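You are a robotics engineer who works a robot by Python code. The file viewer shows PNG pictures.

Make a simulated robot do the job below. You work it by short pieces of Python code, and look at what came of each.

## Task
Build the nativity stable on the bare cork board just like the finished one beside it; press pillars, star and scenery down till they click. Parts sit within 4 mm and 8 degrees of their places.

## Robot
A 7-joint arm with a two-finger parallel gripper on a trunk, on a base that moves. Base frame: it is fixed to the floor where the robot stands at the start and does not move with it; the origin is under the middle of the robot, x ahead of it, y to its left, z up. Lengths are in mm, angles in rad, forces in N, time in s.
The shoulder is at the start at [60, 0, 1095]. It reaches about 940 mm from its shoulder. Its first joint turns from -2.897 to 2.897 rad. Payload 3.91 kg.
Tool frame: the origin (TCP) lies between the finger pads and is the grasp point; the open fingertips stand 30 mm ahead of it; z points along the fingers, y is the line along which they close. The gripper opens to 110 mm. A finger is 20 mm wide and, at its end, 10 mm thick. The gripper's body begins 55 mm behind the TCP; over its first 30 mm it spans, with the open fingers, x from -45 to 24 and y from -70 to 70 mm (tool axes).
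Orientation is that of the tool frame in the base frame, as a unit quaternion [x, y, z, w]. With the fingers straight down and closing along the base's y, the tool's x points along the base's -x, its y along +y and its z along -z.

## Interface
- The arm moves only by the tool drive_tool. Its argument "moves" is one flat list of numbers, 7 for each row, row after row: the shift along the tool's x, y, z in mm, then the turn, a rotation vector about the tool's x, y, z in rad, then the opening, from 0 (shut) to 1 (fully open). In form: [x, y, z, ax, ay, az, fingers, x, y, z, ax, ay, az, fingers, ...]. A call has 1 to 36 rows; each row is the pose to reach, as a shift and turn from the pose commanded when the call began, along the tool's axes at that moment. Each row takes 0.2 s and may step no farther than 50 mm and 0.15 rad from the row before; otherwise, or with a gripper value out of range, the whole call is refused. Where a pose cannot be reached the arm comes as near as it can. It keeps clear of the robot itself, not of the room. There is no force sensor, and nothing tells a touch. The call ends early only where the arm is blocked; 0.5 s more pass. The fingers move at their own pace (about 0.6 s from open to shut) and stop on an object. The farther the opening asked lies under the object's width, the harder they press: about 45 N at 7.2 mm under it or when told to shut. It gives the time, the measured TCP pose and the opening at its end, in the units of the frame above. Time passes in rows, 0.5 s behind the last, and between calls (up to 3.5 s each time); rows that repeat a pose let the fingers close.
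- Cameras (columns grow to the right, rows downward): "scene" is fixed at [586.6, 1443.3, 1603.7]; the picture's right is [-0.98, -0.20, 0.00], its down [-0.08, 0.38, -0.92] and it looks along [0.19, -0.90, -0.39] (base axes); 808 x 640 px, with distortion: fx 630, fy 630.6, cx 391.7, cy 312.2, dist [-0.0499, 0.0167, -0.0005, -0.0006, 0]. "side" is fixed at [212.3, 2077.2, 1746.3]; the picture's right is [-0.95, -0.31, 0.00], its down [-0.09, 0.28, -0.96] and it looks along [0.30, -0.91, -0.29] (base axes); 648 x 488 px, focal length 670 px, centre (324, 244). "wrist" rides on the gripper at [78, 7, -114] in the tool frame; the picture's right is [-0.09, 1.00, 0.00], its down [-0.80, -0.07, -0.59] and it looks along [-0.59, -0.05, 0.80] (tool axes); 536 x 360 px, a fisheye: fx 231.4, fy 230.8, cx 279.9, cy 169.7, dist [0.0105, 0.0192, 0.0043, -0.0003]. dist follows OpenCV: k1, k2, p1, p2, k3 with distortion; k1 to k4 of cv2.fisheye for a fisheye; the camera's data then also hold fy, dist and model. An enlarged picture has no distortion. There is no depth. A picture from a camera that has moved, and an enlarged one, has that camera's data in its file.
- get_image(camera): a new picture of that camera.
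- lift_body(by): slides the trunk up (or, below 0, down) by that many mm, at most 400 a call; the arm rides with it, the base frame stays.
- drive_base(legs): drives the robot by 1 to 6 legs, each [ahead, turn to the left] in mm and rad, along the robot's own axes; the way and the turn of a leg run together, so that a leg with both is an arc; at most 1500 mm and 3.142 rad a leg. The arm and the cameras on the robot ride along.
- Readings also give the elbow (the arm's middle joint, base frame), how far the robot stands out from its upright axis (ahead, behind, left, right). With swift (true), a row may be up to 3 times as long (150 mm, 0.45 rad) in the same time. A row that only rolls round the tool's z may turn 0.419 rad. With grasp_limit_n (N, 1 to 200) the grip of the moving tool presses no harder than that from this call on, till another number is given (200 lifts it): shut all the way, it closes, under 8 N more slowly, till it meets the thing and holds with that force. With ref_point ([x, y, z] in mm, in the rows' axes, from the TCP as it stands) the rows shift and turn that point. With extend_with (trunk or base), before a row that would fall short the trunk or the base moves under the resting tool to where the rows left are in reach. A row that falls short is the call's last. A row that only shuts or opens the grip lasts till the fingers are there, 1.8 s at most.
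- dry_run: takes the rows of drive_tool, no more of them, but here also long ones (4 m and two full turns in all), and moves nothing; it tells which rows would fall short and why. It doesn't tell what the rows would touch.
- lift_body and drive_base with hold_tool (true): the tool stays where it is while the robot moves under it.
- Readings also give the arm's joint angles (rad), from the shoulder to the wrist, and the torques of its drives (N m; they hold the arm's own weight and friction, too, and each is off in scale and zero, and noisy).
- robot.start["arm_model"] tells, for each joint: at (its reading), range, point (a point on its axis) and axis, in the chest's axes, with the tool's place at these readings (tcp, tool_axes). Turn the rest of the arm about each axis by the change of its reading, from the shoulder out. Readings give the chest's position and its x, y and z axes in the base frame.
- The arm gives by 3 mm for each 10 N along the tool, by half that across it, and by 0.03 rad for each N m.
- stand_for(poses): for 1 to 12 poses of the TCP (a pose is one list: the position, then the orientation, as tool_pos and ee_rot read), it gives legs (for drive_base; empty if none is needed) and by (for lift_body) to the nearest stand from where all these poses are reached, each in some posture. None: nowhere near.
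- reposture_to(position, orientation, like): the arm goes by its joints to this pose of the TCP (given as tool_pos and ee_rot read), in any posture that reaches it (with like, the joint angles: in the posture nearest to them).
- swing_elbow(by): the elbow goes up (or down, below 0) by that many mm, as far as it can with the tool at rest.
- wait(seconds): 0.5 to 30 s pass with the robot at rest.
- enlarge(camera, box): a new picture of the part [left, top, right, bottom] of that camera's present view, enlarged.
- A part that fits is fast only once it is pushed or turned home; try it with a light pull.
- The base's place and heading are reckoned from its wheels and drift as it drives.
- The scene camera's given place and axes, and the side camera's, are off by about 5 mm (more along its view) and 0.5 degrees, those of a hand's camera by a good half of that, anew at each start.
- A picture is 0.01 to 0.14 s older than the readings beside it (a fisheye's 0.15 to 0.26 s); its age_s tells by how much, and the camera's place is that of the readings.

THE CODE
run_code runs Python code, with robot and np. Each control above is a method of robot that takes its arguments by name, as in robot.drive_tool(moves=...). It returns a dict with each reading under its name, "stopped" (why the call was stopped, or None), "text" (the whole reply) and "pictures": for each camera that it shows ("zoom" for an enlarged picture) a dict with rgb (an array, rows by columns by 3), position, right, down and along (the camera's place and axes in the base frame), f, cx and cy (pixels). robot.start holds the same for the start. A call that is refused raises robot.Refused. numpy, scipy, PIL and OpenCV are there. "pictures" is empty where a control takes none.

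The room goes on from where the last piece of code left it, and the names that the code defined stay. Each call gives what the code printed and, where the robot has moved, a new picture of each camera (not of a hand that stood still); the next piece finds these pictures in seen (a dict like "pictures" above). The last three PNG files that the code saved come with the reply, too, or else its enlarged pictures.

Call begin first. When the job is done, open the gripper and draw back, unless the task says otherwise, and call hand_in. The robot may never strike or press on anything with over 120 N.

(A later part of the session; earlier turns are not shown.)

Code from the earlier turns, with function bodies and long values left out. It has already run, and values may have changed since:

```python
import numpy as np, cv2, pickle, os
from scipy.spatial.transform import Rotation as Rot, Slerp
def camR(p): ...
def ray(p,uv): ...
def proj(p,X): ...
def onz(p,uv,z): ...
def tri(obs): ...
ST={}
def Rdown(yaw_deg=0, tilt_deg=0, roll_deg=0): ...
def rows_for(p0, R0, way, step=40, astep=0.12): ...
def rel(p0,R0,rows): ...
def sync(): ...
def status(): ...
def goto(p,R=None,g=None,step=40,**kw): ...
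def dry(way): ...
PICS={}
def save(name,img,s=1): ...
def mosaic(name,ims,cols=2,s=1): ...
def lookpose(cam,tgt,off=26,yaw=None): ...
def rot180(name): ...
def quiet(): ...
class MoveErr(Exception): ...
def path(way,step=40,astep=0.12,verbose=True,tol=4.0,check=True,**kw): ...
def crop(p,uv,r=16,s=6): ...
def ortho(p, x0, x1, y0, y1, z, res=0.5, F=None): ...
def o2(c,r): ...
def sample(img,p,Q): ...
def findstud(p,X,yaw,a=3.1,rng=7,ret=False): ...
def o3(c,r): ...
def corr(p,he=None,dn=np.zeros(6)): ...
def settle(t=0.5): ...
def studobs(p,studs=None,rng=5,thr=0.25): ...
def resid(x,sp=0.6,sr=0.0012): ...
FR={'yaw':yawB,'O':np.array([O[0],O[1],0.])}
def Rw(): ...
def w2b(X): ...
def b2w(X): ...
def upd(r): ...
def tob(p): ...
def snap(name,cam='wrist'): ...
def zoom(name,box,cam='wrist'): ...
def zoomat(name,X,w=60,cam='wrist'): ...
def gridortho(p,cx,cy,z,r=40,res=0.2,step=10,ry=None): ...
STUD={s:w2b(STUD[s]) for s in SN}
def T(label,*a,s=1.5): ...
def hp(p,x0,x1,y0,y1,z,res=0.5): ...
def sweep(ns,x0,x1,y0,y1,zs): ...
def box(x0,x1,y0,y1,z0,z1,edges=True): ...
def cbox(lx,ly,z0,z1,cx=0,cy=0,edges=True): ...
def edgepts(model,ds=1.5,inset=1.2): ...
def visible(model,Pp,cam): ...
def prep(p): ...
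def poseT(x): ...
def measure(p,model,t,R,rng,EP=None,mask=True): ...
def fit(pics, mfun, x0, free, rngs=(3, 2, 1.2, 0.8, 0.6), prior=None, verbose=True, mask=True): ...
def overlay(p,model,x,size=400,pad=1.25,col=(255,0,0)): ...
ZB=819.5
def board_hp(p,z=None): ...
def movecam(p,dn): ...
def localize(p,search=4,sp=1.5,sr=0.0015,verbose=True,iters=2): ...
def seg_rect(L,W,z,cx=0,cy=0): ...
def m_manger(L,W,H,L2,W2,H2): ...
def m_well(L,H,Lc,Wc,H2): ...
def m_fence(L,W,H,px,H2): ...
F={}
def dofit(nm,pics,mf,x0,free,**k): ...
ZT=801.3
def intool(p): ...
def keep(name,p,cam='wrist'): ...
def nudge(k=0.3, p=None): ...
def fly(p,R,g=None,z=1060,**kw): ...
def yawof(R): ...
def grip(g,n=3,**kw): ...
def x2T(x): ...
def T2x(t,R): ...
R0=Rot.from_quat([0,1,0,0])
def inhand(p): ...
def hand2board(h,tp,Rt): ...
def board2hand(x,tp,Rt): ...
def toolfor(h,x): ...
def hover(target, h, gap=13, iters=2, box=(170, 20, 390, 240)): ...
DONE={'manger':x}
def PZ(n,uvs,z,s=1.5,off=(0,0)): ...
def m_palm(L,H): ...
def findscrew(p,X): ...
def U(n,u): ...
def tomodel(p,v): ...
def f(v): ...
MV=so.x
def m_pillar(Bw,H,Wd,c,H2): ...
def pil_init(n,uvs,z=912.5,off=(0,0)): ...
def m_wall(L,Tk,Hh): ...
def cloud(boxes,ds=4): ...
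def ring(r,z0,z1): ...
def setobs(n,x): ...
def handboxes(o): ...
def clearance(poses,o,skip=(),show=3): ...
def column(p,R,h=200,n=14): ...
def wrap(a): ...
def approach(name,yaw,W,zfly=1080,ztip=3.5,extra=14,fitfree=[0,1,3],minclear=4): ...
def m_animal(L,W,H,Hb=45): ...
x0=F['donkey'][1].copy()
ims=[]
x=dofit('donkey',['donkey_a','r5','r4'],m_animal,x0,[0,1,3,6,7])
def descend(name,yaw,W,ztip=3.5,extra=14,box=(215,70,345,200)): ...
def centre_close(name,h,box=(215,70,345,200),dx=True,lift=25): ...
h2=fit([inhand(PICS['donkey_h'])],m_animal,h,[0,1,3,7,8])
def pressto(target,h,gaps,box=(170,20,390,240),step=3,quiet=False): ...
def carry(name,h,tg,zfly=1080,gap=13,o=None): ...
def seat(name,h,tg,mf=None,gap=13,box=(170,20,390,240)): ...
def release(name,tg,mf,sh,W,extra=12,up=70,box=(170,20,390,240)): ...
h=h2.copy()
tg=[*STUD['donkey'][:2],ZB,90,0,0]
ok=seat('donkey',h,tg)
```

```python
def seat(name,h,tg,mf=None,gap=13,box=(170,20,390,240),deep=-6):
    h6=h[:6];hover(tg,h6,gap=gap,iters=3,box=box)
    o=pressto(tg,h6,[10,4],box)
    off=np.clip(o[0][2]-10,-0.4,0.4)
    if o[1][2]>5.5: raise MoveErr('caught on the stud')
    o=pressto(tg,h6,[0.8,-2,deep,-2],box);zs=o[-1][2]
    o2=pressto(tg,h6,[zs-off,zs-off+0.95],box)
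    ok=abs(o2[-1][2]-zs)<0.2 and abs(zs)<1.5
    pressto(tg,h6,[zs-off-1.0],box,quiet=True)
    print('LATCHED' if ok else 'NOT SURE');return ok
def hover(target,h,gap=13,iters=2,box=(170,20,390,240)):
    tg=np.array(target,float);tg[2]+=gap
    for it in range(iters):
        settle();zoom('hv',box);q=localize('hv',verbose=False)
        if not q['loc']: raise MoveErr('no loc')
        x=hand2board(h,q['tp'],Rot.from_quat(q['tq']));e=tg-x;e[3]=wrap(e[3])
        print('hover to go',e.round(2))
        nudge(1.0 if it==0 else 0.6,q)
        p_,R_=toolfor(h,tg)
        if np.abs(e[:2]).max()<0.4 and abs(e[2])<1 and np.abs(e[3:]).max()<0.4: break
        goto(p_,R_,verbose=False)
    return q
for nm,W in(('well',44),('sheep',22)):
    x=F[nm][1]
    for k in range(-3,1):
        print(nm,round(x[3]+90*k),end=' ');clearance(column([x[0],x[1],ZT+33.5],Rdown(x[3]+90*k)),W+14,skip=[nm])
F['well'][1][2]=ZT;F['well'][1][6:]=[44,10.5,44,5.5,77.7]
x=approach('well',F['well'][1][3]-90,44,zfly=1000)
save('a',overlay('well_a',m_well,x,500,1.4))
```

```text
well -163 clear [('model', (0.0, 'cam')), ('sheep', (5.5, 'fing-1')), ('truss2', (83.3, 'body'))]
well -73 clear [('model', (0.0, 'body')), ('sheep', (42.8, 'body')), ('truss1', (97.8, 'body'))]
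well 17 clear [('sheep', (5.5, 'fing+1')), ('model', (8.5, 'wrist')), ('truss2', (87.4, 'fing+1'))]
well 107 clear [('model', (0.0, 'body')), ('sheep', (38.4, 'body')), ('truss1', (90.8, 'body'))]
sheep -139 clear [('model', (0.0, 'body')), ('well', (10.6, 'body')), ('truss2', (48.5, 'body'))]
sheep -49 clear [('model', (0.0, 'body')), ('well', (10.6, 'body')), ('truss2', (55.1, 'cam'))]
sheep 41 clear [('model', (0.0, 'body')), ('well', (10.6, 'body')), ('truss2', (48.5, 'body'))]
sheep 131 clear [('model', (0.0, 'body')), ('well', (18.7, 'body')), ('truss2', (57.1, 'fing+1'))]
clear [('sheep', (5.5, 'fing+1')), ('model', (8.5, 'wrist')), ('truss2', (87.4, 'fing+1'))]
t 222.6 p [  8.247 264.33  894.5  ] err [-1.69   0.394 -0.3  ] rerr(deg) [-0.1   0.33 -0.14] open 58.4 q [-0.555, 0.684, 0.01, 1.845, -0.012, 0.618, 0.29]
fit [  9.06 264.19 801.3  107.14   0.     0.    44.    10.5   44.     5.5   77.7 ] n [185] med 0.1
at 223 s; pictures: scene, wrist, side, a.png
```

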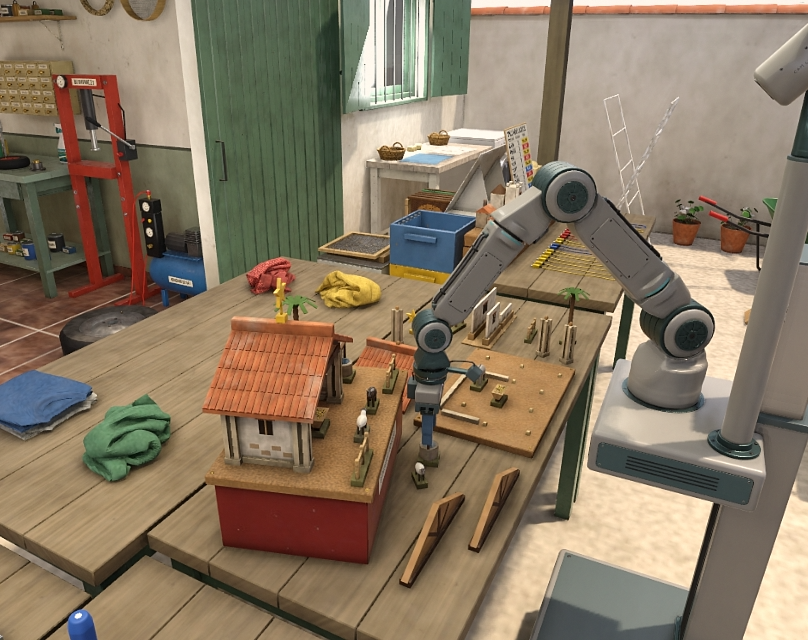

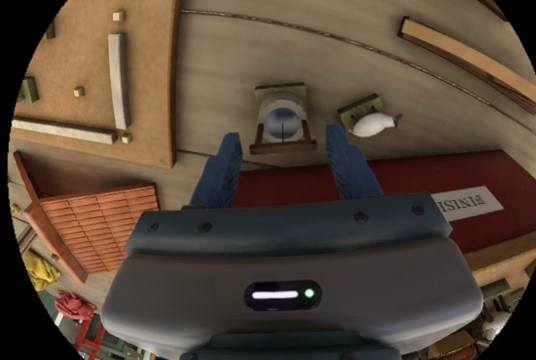

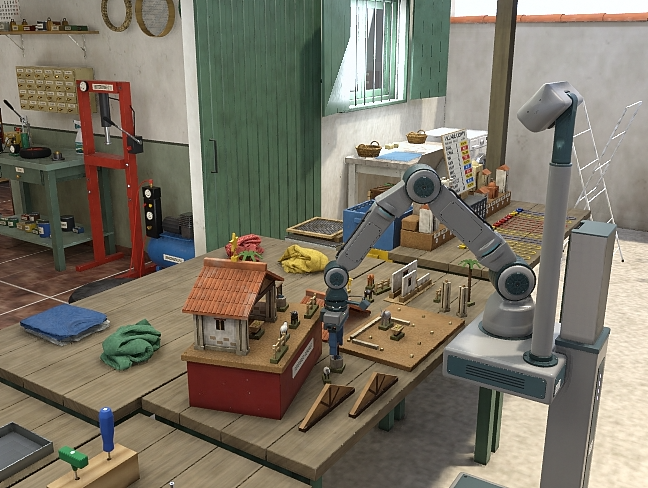

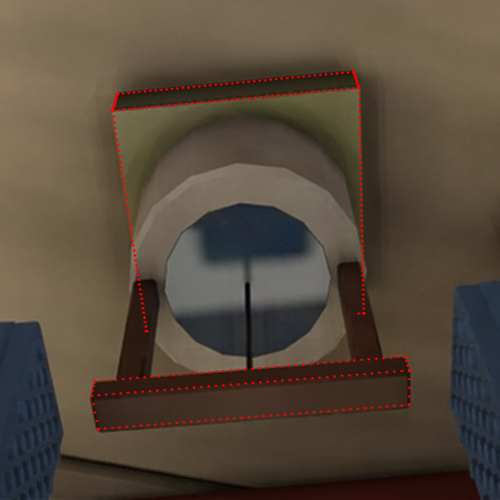

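```python
q=zoom('chk',[330,110,536,316])
mm=[box(-185,95,-260,160,ZB-18,ZB),box(-175,85,-250,150,ZT-MV[2],ZB-18)]
im=overlay(q,mm,np.array([*MV,0,0]),536,1.05)
zoomat('sc',ST['p']+[0,0,60],w=70,cam='scene')
mosaic('a',[im,PICS['sc']['rgb']])
```

```text
at 223 s; pictures: a.png
```

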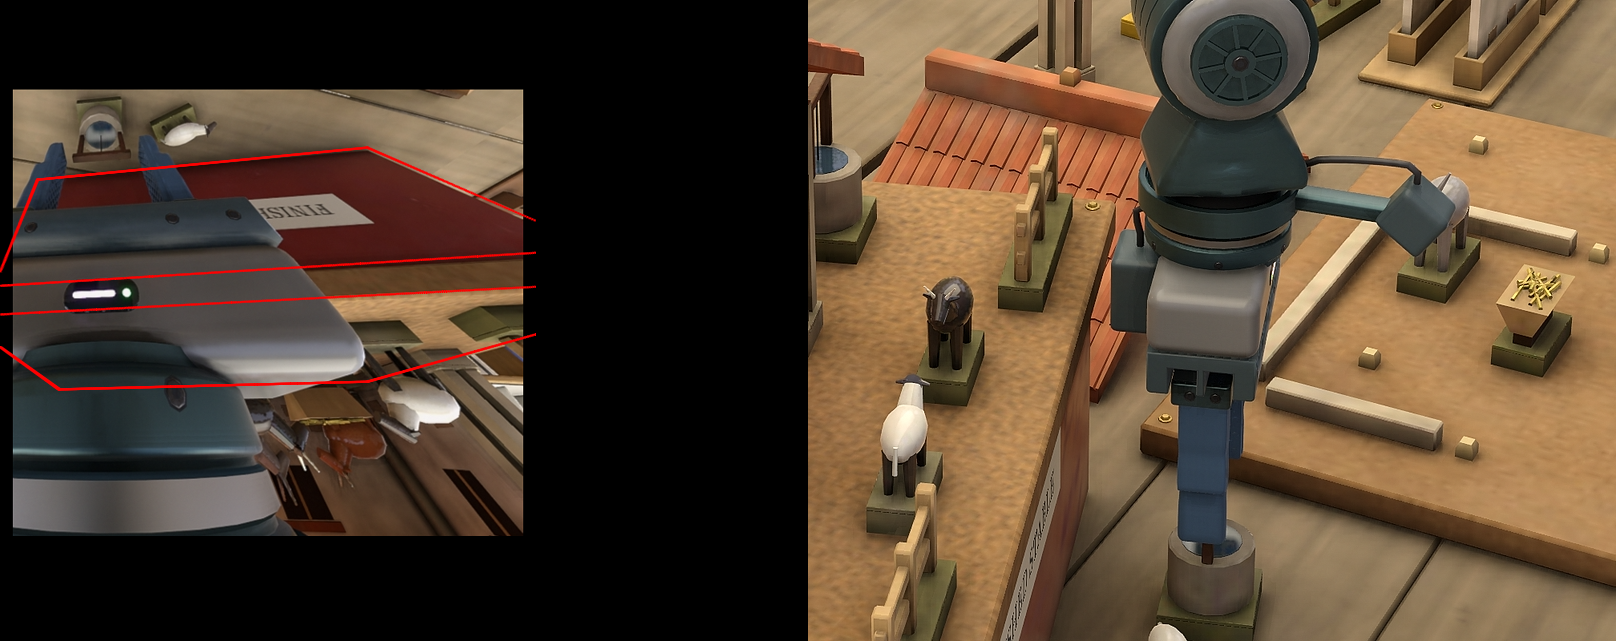

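```python
h=descend('well',F['well'][1][3]-90,44,extra=12,box=(205,60,355,210))
h=centre_close('well',h,box=(205,60,355,210),dx=False)
im1=overlay(inhand(PICS['well_h']),m_well,h,400,1.3)
goto(ST['cp']+[-25,-8,60],step=20)
tg=[*STUD['well'][:2],ZB,90,0,0]
print(h);save('a',im1)
```

```text
clear [('sheep', (6.0, 'fing+1')), ('model', (9.1, 'wrist')), ('truss2', (86.9, 'body'))]
t 224.6 p [  8.39  265.716 834.7  ] err [-0.669  1.525 -0.1  ] rerr(deg) [-0.05 -0.25 -0.03] open 56.0 q [-0.56, 0.806, 0.007, 1.843, -0.014, 0.49, 0.295]
fit [  0.21  -0.75 -33.83  90.13   0.     0.    44.    10.5   44.     5.5   77.7 ] n [115] med 0.08
t 228.3 p [ 10.474 263.379 859.2  ] err [ 1.186 -0.516 -0.928] rerr(deg) [-0.05 -0.13 -0.14] open 43.2 q [-0.557, 0.752, 0.009, 1.85, -0.014, 0.536, 0.291]
fit [  0.06  -0.37 -33.89  90.14   0.     0.    44.    10.5   44.     5.5   77.7 ] n [105] med 0.08
opening 43.2
t 230.0 p [-15.298 255.253 918.8  ] err [ 0.414 -0.642 -1.328] rerr(deg) [-0.05 -0.13 -0.14] open 43.2 q [-0.569, 0.586, 0.01, 1.944, -0.012, 0.609, 0.305]
[  0.06   -0.367 -33.89   90.136   0.      0.     44.     10.5    44.      5.5    77.7  ]
at 230 s; pictures: scene, wrist, side, a.png
```

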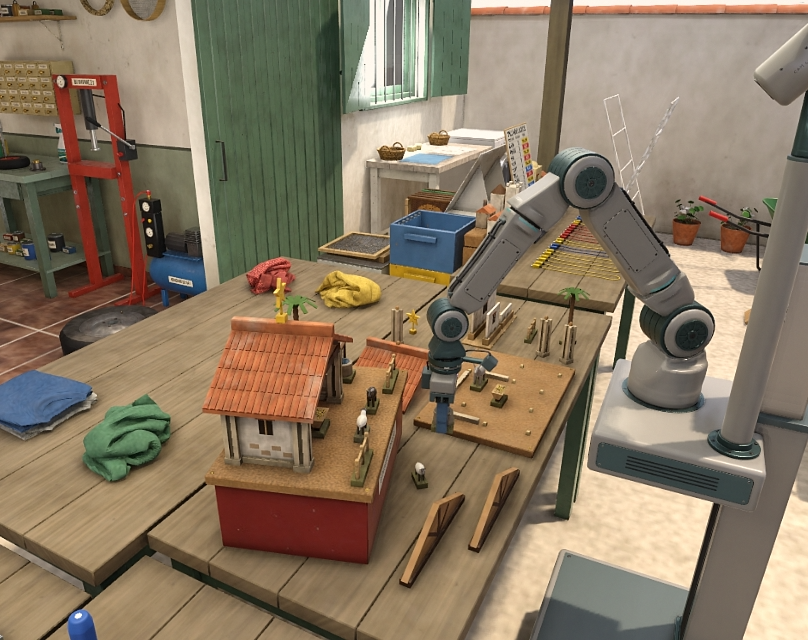

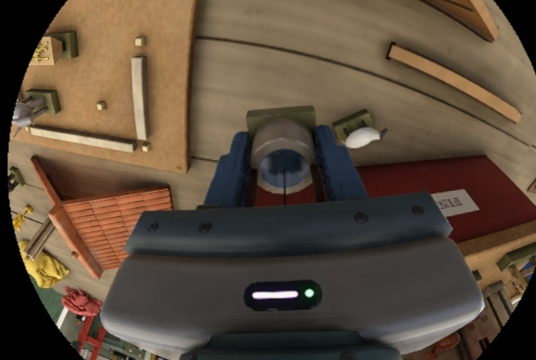

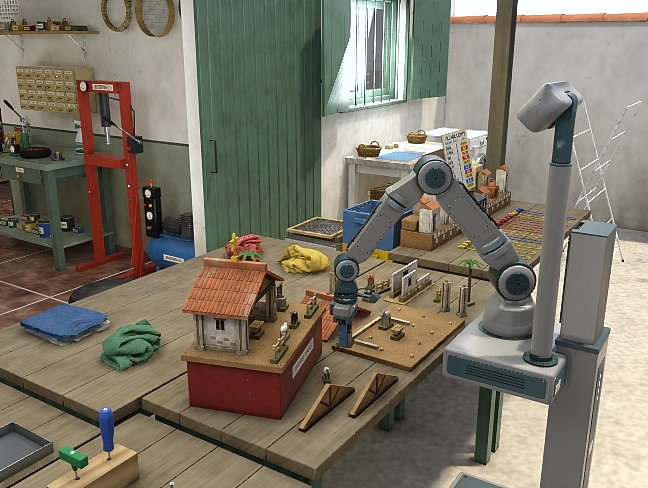

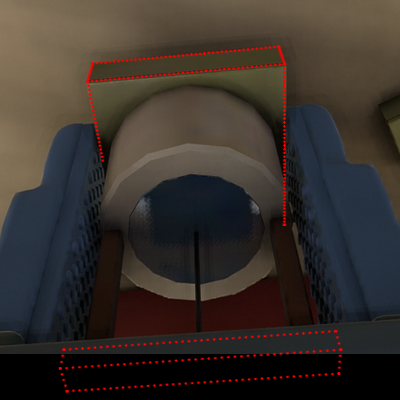

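```python
carry('well',h,tg,zfly=1000)
ok=seat('well',h,tg)
if ok: save('a',release('well',tg,m_well,h[6:],44,up=80))
else: save('a',PICS['pr']['rgb'])
```

```text
clear [('sills', (45.8, 'tip+1')), ('donkey', (46.4, 'body')), ('pil1', (46.8, 'body'))]
t 234.0 p [ -56.322 -201.081  879.1  ] err [-1.218 -1.159  0.71 ] rerr(deg) [-0.03  0.23  0.24] open 43.2 q [0.354, 0.579, -0.18, 2.189, 0.248, 0.396, -0.719]
hover to go [-0.91 -0.62  1.43 -0.22 -0.31 -0.12]
hover to go [-0.51  0.85 -0.35  0.3   0.08  0.06]
hover to go [-0.22 -0.13 -0.03  0.28  0.06  0.08]
gap 10.0 [ 0.3  -0.08 10.42  0.2  -0.09 -0.04] F~1  tq -15.92
gap 4.0 [ 0.38 -0.14  3.7   0.21 -0.07 -0.08] F~-1  tq -16.46
gap 0.8 [ 0.43 -0.08  0.93  0.23 -0.05 -0.11] F~0  tq -16.28
gap -2.0 [ 0.45  0.01 -0.72  0.21 -0.14  0.13] F~4  tq -14.83
gap -6.0 [ 0.45  0.01 -0.74  0.21 -0.12  0.11] F~18  tq -11.5
gap -2.0 [ 0.45  0.02 -0.76  0.21 -0.12  0.12] F~4  tq -14.72
gap -1.2 [ 0.45  0.01 -0.73  0.21 -0.12  0.13] F~1  tq -15.9
gap -0.2 [ 0.44  0.02 -0.72  0.22 -0.09  0.12] F~-2  tq -15.93
LATCHED
loc n 227 d [0.76 0.26 0.5 ] [-0.11  0.04  0.02] med px 0.08
fit [ -54.6  -200.29  819.5    90.11    0.      0.     44.     10.5    44.      5.5    77.7 ] n [207] med 0.22
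at 249 s; pictures: scene, wrist, side, a.png
```

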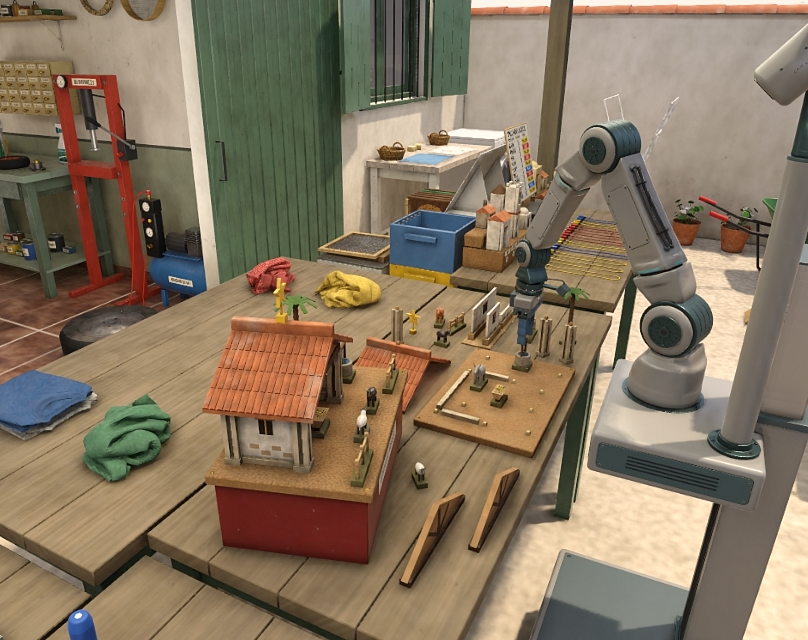

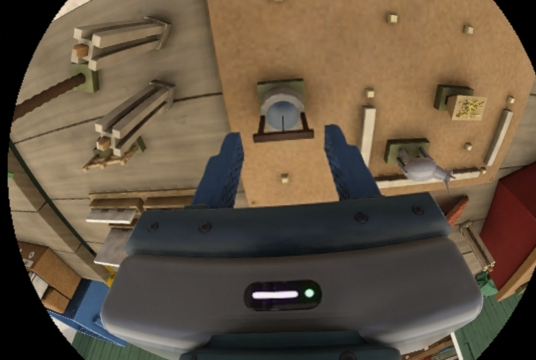

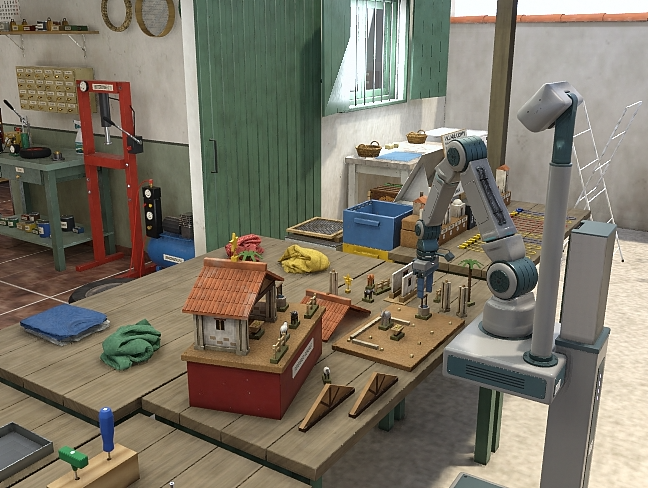

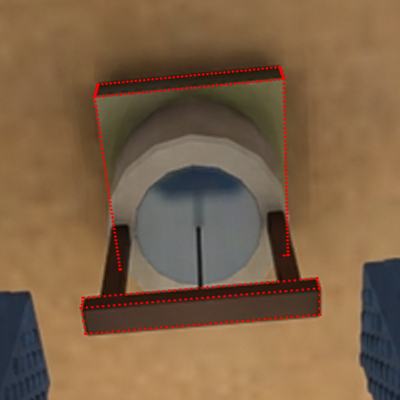

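```python
def seat(name,h,tg,mf=None,gap=13,box=(170,20,390,240),deep=-6):
    h6=h[:6];hover(tg,h6,gap=gap,iters=3,box=box)
    o=pressto(tg,h6,[10,4],box)
    off=np.clip(o[0][2]-10,-0.3,0.3)
    if o[1][2]>5.5: raise MoveErr('caught on the stud')
    o=pressto(tg,h6,[0.8,-2,deep,-2],box);zs=o[-1][2]
    o2=pressto(tg,h6,[zs-off,zs-off+0.95],box)
    dz=o2[-1][2]-o[2][2];ok=abs(dz)<0.09 and abs(zs)<1.5
    pressto(tg,h6,[zs-off-1.0],box,quiet=True)
    print('LATCHED' if ok else 'NOT SURE','dz %.2f'%dz);return ok
x=F['goat'][1];F['goat']=(m_animal,np.array([*x[:6],42,22,10.7,42]))
x=approach('goat',x[3]-180,22,zfly=1020)
im0=overlay('goat_a',m_animal,x,400,1.5)
h=descend('goat',x[3]-180,22)
mosaic('a',[im0,overlay(inhand(PICS['goat_g']),m_animal,h,400,1.5)])
```

```text
clear [('wallB', (26.2, 'body')), ('ox', (30.9, 'body')), ('rack', (32.7, 'tip-1'))]
t 252.9 p [ 199.995 -261.414  894.9  ] err [-1.417  0.034  0.1  ] rerr(deg) [0.21 0.25 0.  ] open 36.5 q [0.302, 1.042, -0.215, 1.11, 0.222, 1.018, -0.433]
fit [ 201.02 -260.88  802.    175.24    0.      0.     42.     22.     10.7    42.  ] n [100] med 0.09
clear [('wallB', (25.7, 'body')), ('ox', (31.4, 'body')), ('rack', (32.4, 'tip-1'))]
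t 255.2 p [ 201.039 -261.442  835.2  ] err [ 0.022 -0.566  0.4  ] rerr(deg) [0.21 0.25 0.12] open 36.5 q [0.307, 1.138, -0.199, 1.094, 0.229, 0.934, -0.435]
fit [ -0.32  -0.15 -32.74 180.09   0.     0.    42.    22.    10.7   42.  ] n [86] med 0.11
at 256 s; pictures: scene, wrist, side, a.png
```

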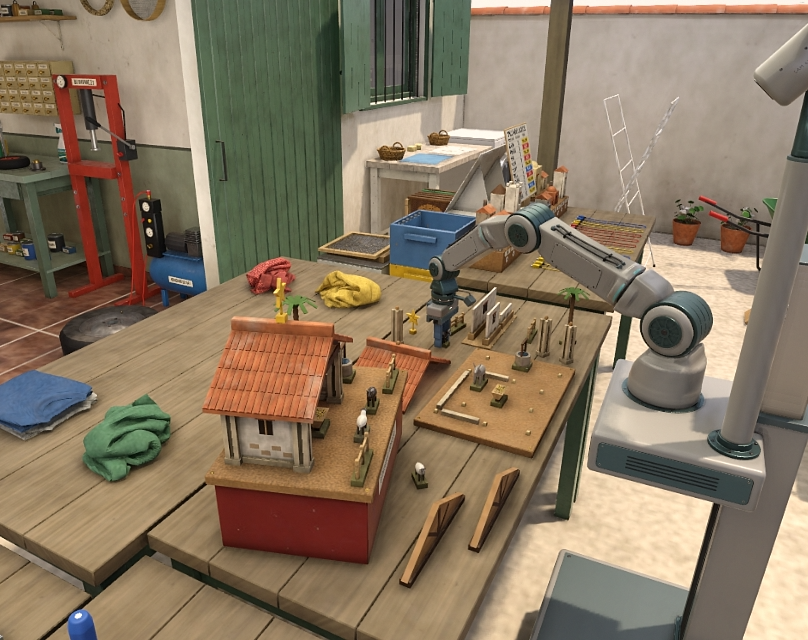

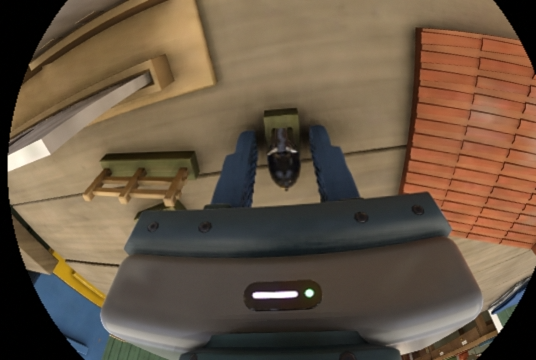

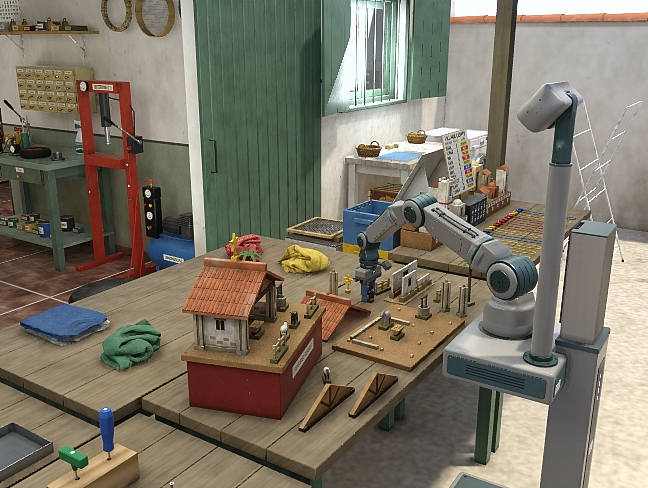

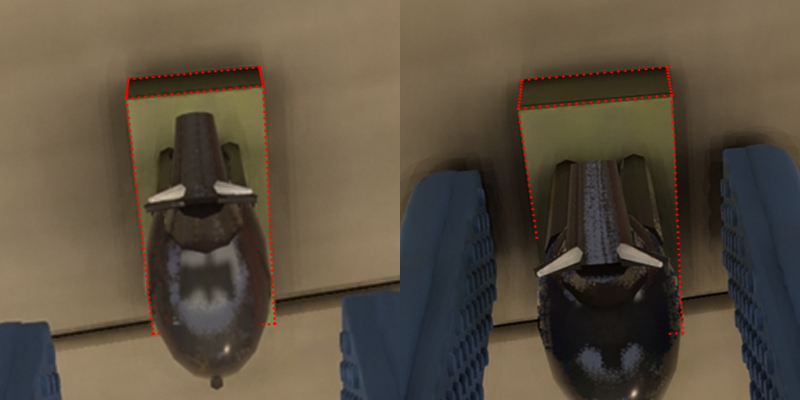

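```python
h=centre_close('goat',h)
tg=[*STUD['goat'][:2],ZB,90,0,0]
carry('goat',h,tg,zfly=1020)
ok=seat('goat',h,tg)
if ok: save('a',release('goat',tg,m_animal,h[6:],22))
else: save('a',PICS['pr']['rgb'])
```

```text
t 258.6 p [ 201.338 -260.635  860.   ] err [0.617 0.535 0.261] rerr(deg) [-0.36 -0.12 -0.06] open 21.1 q [0.302, 1.091, -0.206, 1.115, 0.22, 0.953, -0.429]
fit [  0.03  -0.61 -33.52 179.31   0.     0.    42.    22.    10.7   42.  ] n [77] med 0.06
opening 21.1
clear [('well', (45.4, 'body')), ('manger', (59.9, 'body')), ('sills', (62.9, 'fing+1'))]
t 264.3 p [-136.199  -87.214  875.8  ] err [ 0.292  2.903 -2.222] rerr(deg) [-0.02 -0.41 -0.22] open 21.1 q [0.089, 0.45, -0.225, 2.56, 0.63, 0.166, 0.663]
hover to go [-2.79 -0.65  0.89  0.16  0.37 -0.08]
hover to go [-0.08  0.68  0.03  0.16 -0.31  0.08]
hover to go [ 0.4  -0.28  0.24  0.16 -0.27  0.12]
gap 10.0 [-0.31 -0.86  9.9   0.14 -0.04  0.  ] F~-0  tq -12.55
gap 4.0 [-0.34 -0.64  3.62  0.12 -0.02  0.  ] F~-1  tq -12.65
gap 0.8 [-0.35 -0.42  0.95  0.13 -0.04  0.01] F~1  tq -12.69
gap -2.0 [-0.38 -0.66 -1.54  0.09  0.29  0.01] F~2  tq -11.86
gap -6.0 [-0.37 -0.67 -1.58  0.08  0.17  0.03] F~15  tq -8.04
gap -2.0 [-0.37 -0.67 -1.6   0.09  0.13  0.06] F~1  tq -11.37
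gap -1.5 [-0.36 -0.68 -1.61  0.09  0.13  0.05] F~-0  tq -11.58
gap -0.5 [-0.35 -0.68 -1.61  0.1   0.16  0.05] F~-4  tq -12.61
NOT SURE dz -0.04
at 277 s; pictures: scene, wrist, side, a.png
```

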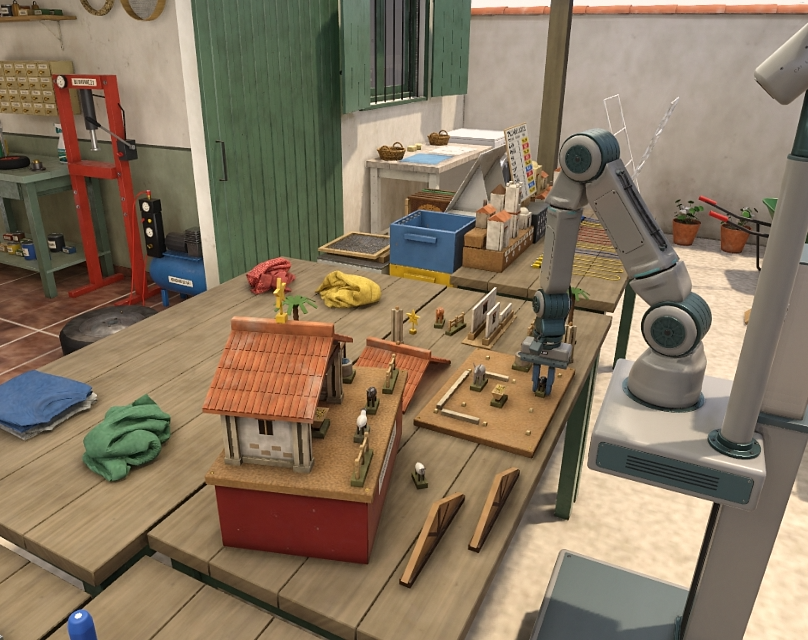

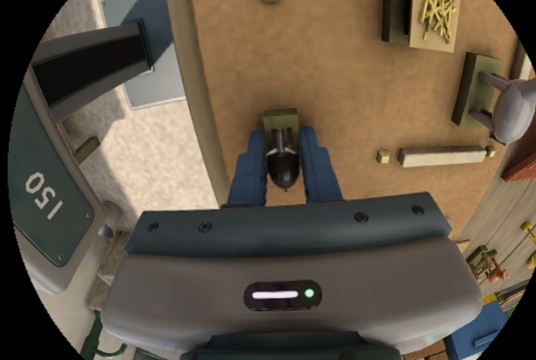

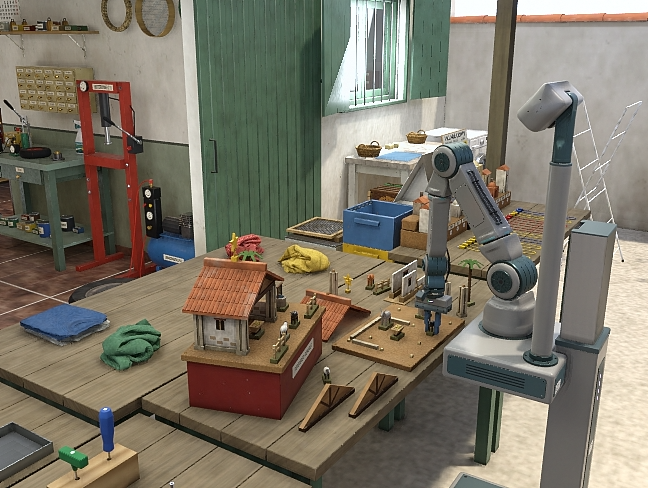

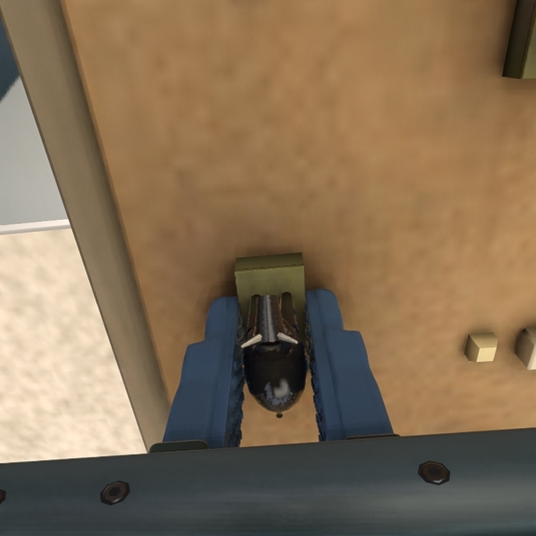

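```python
im0=release('goat',tg,m_animal,h[6:],22,up=100)
for nm in('fence2','fence1','ox'):
    x=F[nm][1]
    for k in range(-3,2):
        print(nm,round(x[3]+90*k),end=' ');clearance(column([x[0],x[1],ZT+33.5],Rdown(x[3]+90*k)),(20 if k%2==0 else 90)+14,skip=[nm])
save('a',im0)
```

```text
loc n 295 d [ 0.5   0.48 -0.72] [-0.01  0.01 -0.01] med px 0.07
fit [-137.15  -90.19  819.5    90.61    0.      0.     42.     22.     10.7    42.  ] n [94] med 0.11
fence2 -190 clear [('wallB', (7.3, 'body')), ('ox', (19.2, 'body')), ('rack', (25.9, 'tip+1'))]
fence2 -100 clear [('wallB', (0.0, 'body')), ('ox', (8.2, 'fing+1')), ('rack', (17.5, 'tip-1'))]
fence2 -10 clear [('ox', (17.8, 'body')), ('wallB', (22.2, 'body')), ('wallL', (25.2, 'cam'))]
fence2 80 clear [('wallB', (0.0, 'body')), ('ox', (8.2, 'fing-1')), ('rack', (17.5, 'tip+1'))]
fence2 170 clear [('wallB', (7.3, 'body')), ('ox', (19.2, 'body')), ('rack', (25.9, 'tip+1'))]
fence1 -177 clear [('palm', (10.9, 'wrist')), ('pil1', (14.3, 'body')), ('wallL', (25.2, 'cam'))]
fence1 -87 clear [('palm', (0.0, 'body')), ('wallL', (24.2, 'body')), ('pil1', (29.4, 'cam'))]
fence1 3 clear [('palm', (0.0, 'cam')), ('pil1', (25.4, 'body')), ('wallL', (52.2, 'body'))]
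fence1 93 clear [('palm', (0.0, 'body')), ('wallL', (24.2, 'body')), ('pil1', (40.4, 'body'))]
fence1 183 clear [('palm', (10.9, 'wrist')), ('pil1', (14.3, 'body')), ('wallL', (25.2, 'cam'))]
ox -166 clear [('fence2', (20.0, 'tip-1')), ('star', (24.8, 'body')), ('wallB', (64.6, 'body'))]
ox -76 clear [('fence2', (24.8, 'tip-1')), ('star', (47.5, 'body')), ('wallB', (47.7, 'body'))]
ox 14 clear [('star', (19.3, 'body')), ('fence2', (20.0, 'tip+1')), ('wallB', (27.3, 'cam'))]
ox 104 clear [('fence2', (24.8, 'tip+1')), ('star', (34.2, 'body')), ('wallB', (44.1, 'body'))]
ox 194 clear [('fence2', (20.0, 'tip-1')), ('star', (24.8, 'body')), ('wallB', (64.6, 'body'))]
at 280 s; pictures: scene, wrist, side, a.png
```

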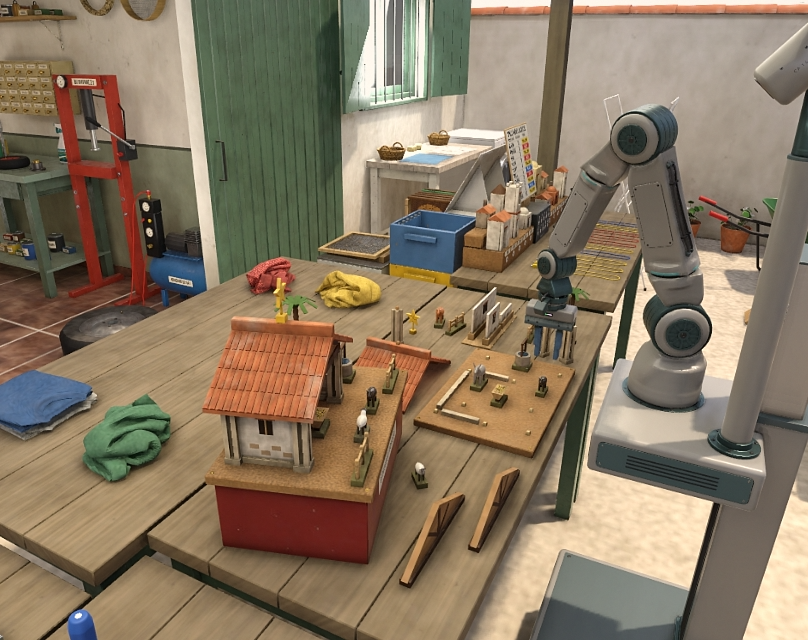

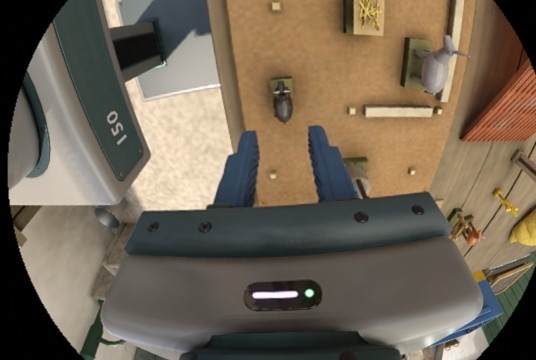

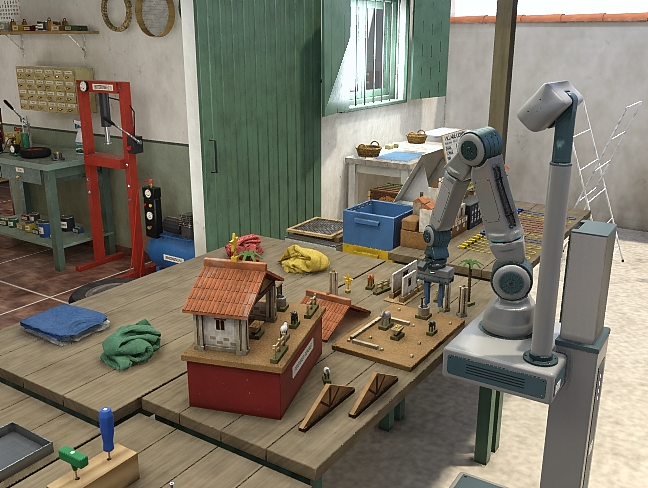

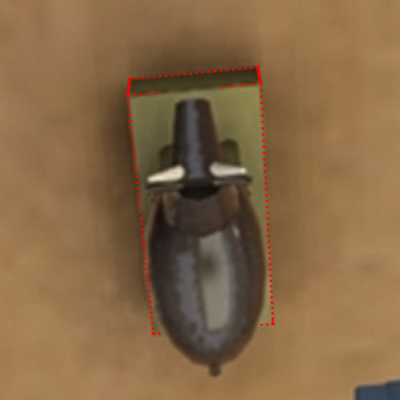

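```python
def m_fence(L,W,H,px,H2): return [cbox(L,W,0,H)]+[cbox(6,6,H,H2,cx=c) for c in(-px,0,px)]+[cbox(2*px+10,3,19,25,edges=False),cbox(2*px+10,3,33,40,edges=False)]
for n in('fence1','fence2'): x=F[n][1];F[n]=(m_fence,np.array([x[0],x[1],ZT,x[3],0,0,90,20,10.8,38,46.4]))
x=approach('fence2',F['fence2'][1][3]-90,90,zfly=1000,ztip=4.5)
im0=overlay('fence2_a',m_fence,x,500,1.2)
h=descend('fence2',x[3]-90,90,ztip=4.5,box=(180,30,380,230))
h2=fit([inhand(PICS['fence2_g'])],m_fence,h,[0,1,2,3])
mosaic('a',[im0,overlay(inhand(PICS['fence2_g']),m_fence,h2,500,1.3)])
```

```text
clear [('ox', (18.8, 'body')), ('wallB', (22.2, 'body')), ('rack', (25.9, 'tip-1'))]
t 284.3 p [ 203.18  -377.112  897.3  ] err [-0.059 -1.352  1.5  ] rerr(deg) [ 0.12 -0.11  0.12] open 104.0 q [0.469, 1.244, -0.276, 0.679, 0.279, 1.241, -0.469]
fit [ 202.53 -375.34  801.3    80.26    0.      0.     90.     20.     10.8    38.     46.4 ] n [343] med 0.12
clear [('ox', (18.8, 'body')), ('wallB', (21.3, 'body')), ('rack', (25.1, 'tip-1'))]
t 286.6 p [ 202.279 -375.698  835.7  ] err [-0.249 -0.356 -0.1  ] rerr(deg) [ 0.12 -0.11  0.2 ] open 104.0 q [0.473, 1.332, -0.262, 0.677, 0.283, 1.155, -0.469]
fit [  0.42   0.49 -34.33  89.74   0.     0.    90.    20.    10.8   38.    46.4 ] n [330] med 0.15
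fit [ -0.37   0.05 -32.44  90.02   0.     0.    90.    20.    10.8   38.    46.4 ] n [324] med 0.15
at 287 s; pictures: scene, wrist, side, a.png
```

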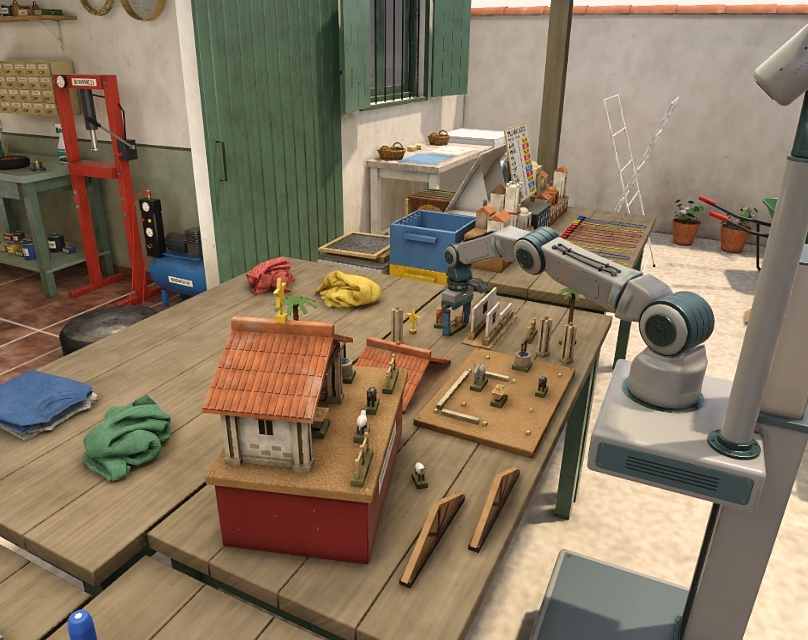

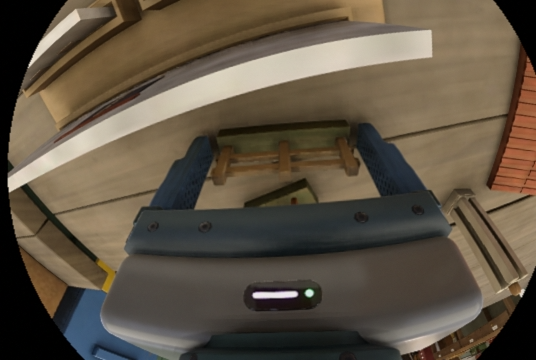

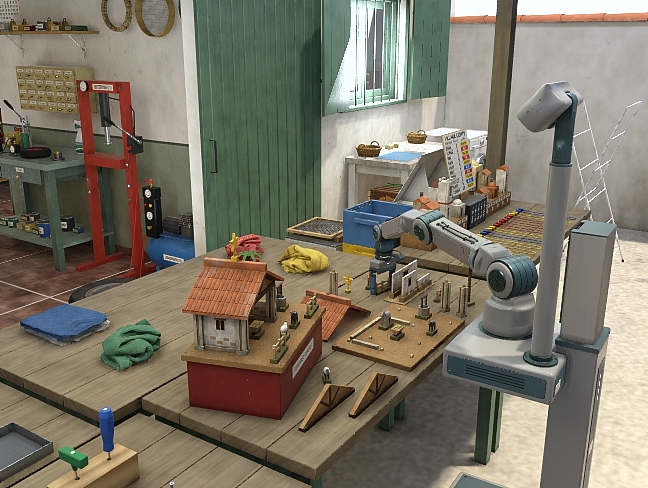

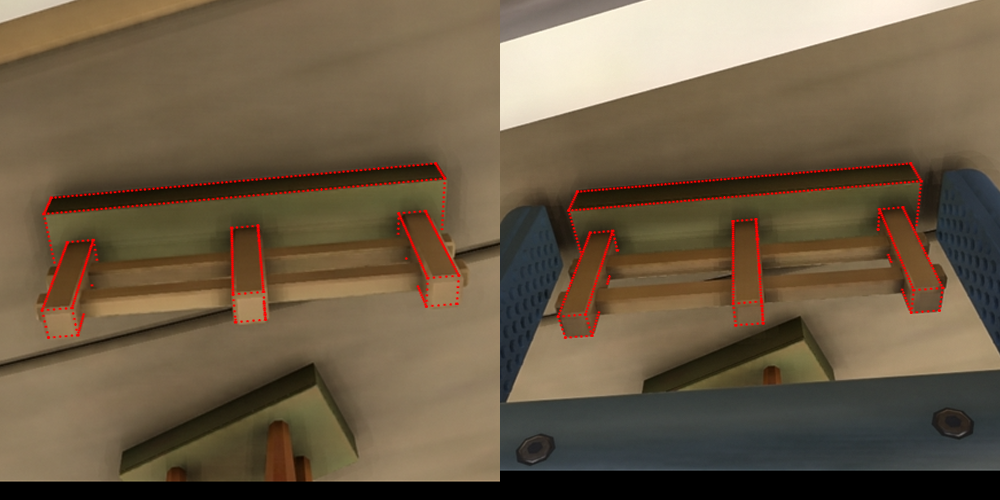

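```python
h=centre_close('fence2',h2,box=(180,30,380,230))
h=fit([inhand(PICS['fence2_h'])],m_fence,h,[0,1,2,3,4]);im0=overlay(inhand(PICS['fence2_h']),m_fence,h,400,1.3)
tg=[*STUD['fenceR'][:2],ZB,90,0,0]
carry('fence2',h,tg,zfly=1000)
ok=seat('fence2',h,tg,box=(150,20,410,280))
if ok: mosaic('a',[im0,release('fence2',tg,m_fence,h[6:],90,up=90)])
else: save('a',PICS['pr']['rgb'])
```

```text
t 290.2 p [ 202.323 -375.479  861.7  ] err [ 0.603 -0.257  1.067] rerr(deg) [-0.3  -0.2   0.09] open 88.9 q [0.468, 1.281, -0.264, 0.709, 0.276, 1.173, -0.471]
fit [  0.69  -0.12 -34.43  89.53   0.     0.    90.    20.    10.8   38.    46.4 ] n [334] med 0.16
opening 88.9
fit [ -0.26  -0.38 -32.82  89.79   1.3    0.    90.    20.    10.8   38.    46.4 ] n [340] med 0.09
clear [('goat', (14.1, 'fing+1')), ('pil2', (39.7, 'body')), ('well', (57.1, 'body'))]
t 295.1 p [-157.182 -194.026  876.5  ] err [ 0.443  0.894 -0.818] rerr(deg) [-0.3  0.1 -0.1] open 88.9 q [0.527, 0.463, -0.136, 2.484, 0.372, 0.188, -0.998]
hover to go [-0.92 -0.01 -0.04  0.19 -0.05 -0.39]
hover to go [-0.92 -0.05  0.01 -0.33  0.16  0.32]
hover to go [-0.    0.29  0.14  0.2  -0.3   0.04]
gap 10.0 [-0.57 -0.6  10.22  0.13  0.02  0.06] F~1  tq -12.88
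gap 4.0 [-0.4  -0.3   3.72  0.13 -0.    0.03] F~-1  tq -13.42
gap 0.8 [-0.38 -0.31  0.76  0.11  0.01  0.02] F~-0  tq -13.33
gap -2.0 [-0.13  0.02  0.6   0.06  0.21  0.01] F~9  tq -10.47
gap -6.0 [-0.12  0.01  0.59  0.04  0.12  0.01] F~22  tq -8.2
gap -2.0 [-0.06  0.02  0.53  0.05  0.24  0.01] F~8  tq -10.16
gap 0.3 [-0.07  0.02  0.54  0.05  0.29 -0.02] F~1  tq -13.17
gap 1.3 [-0.05  0.02  0.51  0.06  0.28 -0.09] F~-3  tq -13.57
LATCHED dz -0.08
loc n 137 d [ 0.96 -0.05 -1.01] [-0.05 -0.    0.08] med px 0.06
fit [-156.98 -194.76  819.5    89.96    0.      0.     90.     20.     10.8    38.     46.4 ] n [328] med 0.16
at 311 s; pictures: scene, wrist, side, a.png
```

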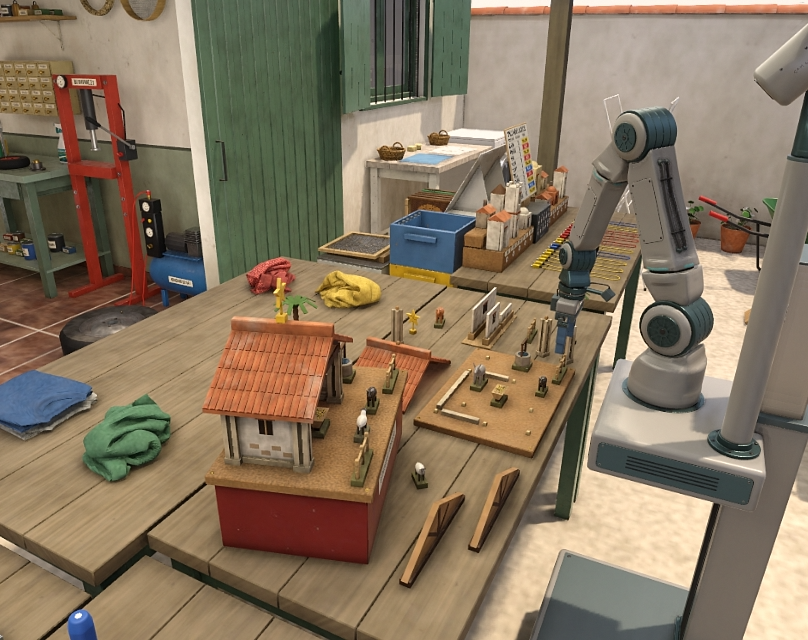

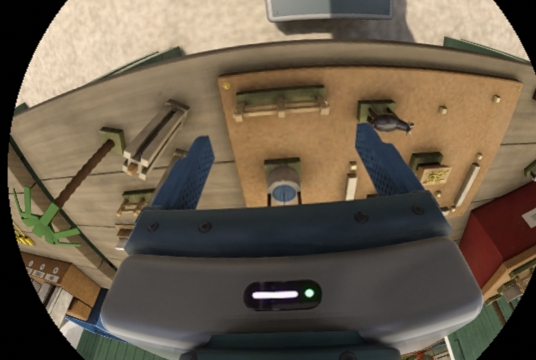

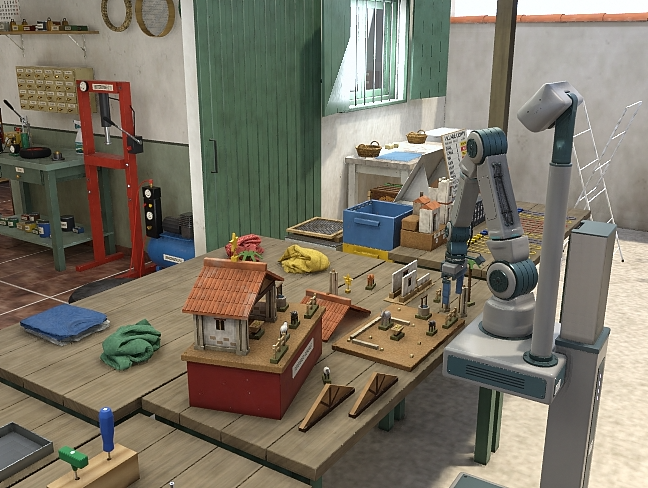

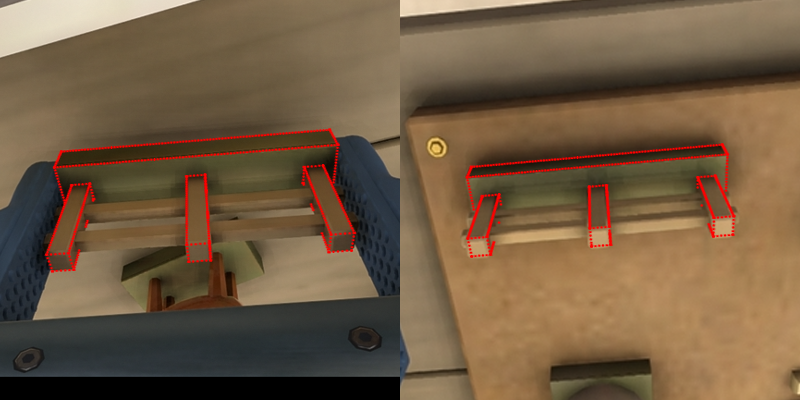

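```python
def relocate(poses=None):
    D=[]
    for p_,R_ in (poses or [(ST['cp'],ST['cR'])]):
        goto(p_,R_,verbose=False);settle();zoom('lc',[170,0,390,220]);q=localize('lc',search=9,sp=8,sr=0.004,iters=3)
        if q['loc']: D.append(np.concatenate([q['tp']-q['dn'][:3],q['dn']]))
    D=np.array(D);a=D[:,8].mean();Rz=Rot.from_euler('z',a)
    t=(D[:,:3]+D[:,3:6]-Rz.apply(D[:,:3])).mean(0)     # new = Rz*old + t
    Rn=Rw()*Rz.inv();FR['O']=FR['O']-Rn.apply(t);FR['yaw']=FR['yaw']-a
    ST['cp']=Rz.apply(ST['cp'])+t;ST['cR']=Rz*ST['cR'];upd(ST['r']);print('frame shift',t,np.degrees(a))
def basexy():
    x,y,hd=ST['r']['robot x, y, heading'];return w2b([x,y,0])[:2],np.degrees(hd-FR['yaw'])
def drive(legs):
    r=upd(robot.drive_base(legs=legs));sync()
    if r['stopped'] or not r['text'].startswith('t:'): print(r['text'])
    settle();sync();print('base',basexy(),'tool',ST['p'])
fly([-20,-60,1080],Rdown(0),z=1080)
drive([[-70,0]])
relocate([([-40,-60,1080],Rdown(0)),([10,20,1050],Rdown(0)),([0,-120,1060],Rdown(0))])
print(basexy());save('a',PICS['lc']['rgb'])
x=F['sheep'][1];x[2]=ZT
for yaw in(131,-49,41,-139):
  for ax in(0,):
    for lean in(5,10,15,20):
        Rl=Rot.from_rotvec(np.radians(lean)*np.array([np.sin(np.radians(18.7)),-np.cos(np.radians(18.7)),0]))
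        R=Rl*Rdown(yaw);tip=np.array([x[0],x[1],ZT+5]);p_=tip-R.apply([0,0,30])
        print(yaw,lean,end=' ');clearance([(p_-R.apply([0,0,s]),R) for s in range(0,200,15)],36,skip=['sheep'])
```

```text
t 313.1 p [ -18.97   -57.194 1082.1  ] err [1.03  2.806 2.1  ] rerr(deg) [-0.47  0.05  0.11] open 102.1 q [0.005, 0.14, -0.141, 2.077, 0.016, 0.927, -0.141]
base (array([-539.099,  -15.127]), np.float64(0.9020876360002877)) tool [ -90.612  -59.314 1081.2  ]
loc n 625 d [ 1.65  0.17 -0.65] [ 0.02  0.05 -0.08] med px 0.05
loc n 416 d [0.78 0.12 0.49] [ 0.04 -0.01 -0.03] med px 0.06
loc n 450 d [ 1.28  0.05 -0.37] [-0.03 -0.05 -0.06] med px 0.06
frame shift [ 1.288  0.105 -0.173] -0.05570281674216502
(array([-537.922,  -14.523]), np.float64(0.8463848192581238))
131 5 clear [('model', (0.0, 'body')), ('truss2', (54.9, 'fing+1')), ('truss1', (63.7, 'body'))]
131 10 clear [('model', (0.0, 'body')), ('truss2', (52.5, 'fing+1')), ('truss1', (56.1, 'body'))]
131 15 clear [('model', (0.0, 'body')), ('truss1', (47.8, 'body')), ('truss2', (50.5, 'fing+1'))]
131 20 clear [('model', (4.8, 'body')), ('truss1', (38.8, 'body')), ('truss2', (46.5, 'body'))]
-49 5 clear [('model', (0.0, 'body')), ('truss2', (52.2, 'cam')), ('truss1', (74.1, 'body'))]
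-49 10 clear [('model', (0.0, 'body')), ('truss2', (48.5, 'cam')), ('truss1', (67.1, 'body'))]
-49 15 clear [('model', (0.0, 'body')), ('truss2', (45.3, 'cam')), ('truss1', (59.4, 'body'))]
-49 20 clear [('model', (1.3, 'body')), ('truss2', (42.1, 'cam')), ('truss1', (50.4, 'cam'))]
41 5 clear [('model', (0.0, 'body')), ('truss2', (44.7, 'body')), ('truss1', (68.2, 'cam'))]
41 10 clear [('model', (0.0, 'body')), ('truss2', (39.8, 'body')), ('truss1', (56.7, 'cam'))]
41 15 clear [('model', (4.9, 'body')), ('truss2', (35.2, 'body')), ('truss1', (43.8, 'cam'))]
41 20 clear [('model', (12.9, 'body')), ('truss2', (30.9, 'body')), ('truss1', (32.5, 'cam'))]
-139 5 clear [('model', (0.0, 'cam')), ('truss2', (44.7, 'body')), ('truss1', (66.5, 'body'))]
-139 10 clear [('model', (0.0, 'cam')), ('truss2', (39.8, 'body')), ('truss1', (59.1, 'body'))]
-139 15 clear [('model', (0.0, 'cam')), ('truss2', (35.2, 'body')), ('truss1', (50.8, 'body'))]
-139 20 clear [('model', (0.0, 'cam')), ('truss2', (30.9, 'body')), ('truss1', (41.6, 'body'))]
at 319 s; pictures: scene, wrist, side, a.png
```

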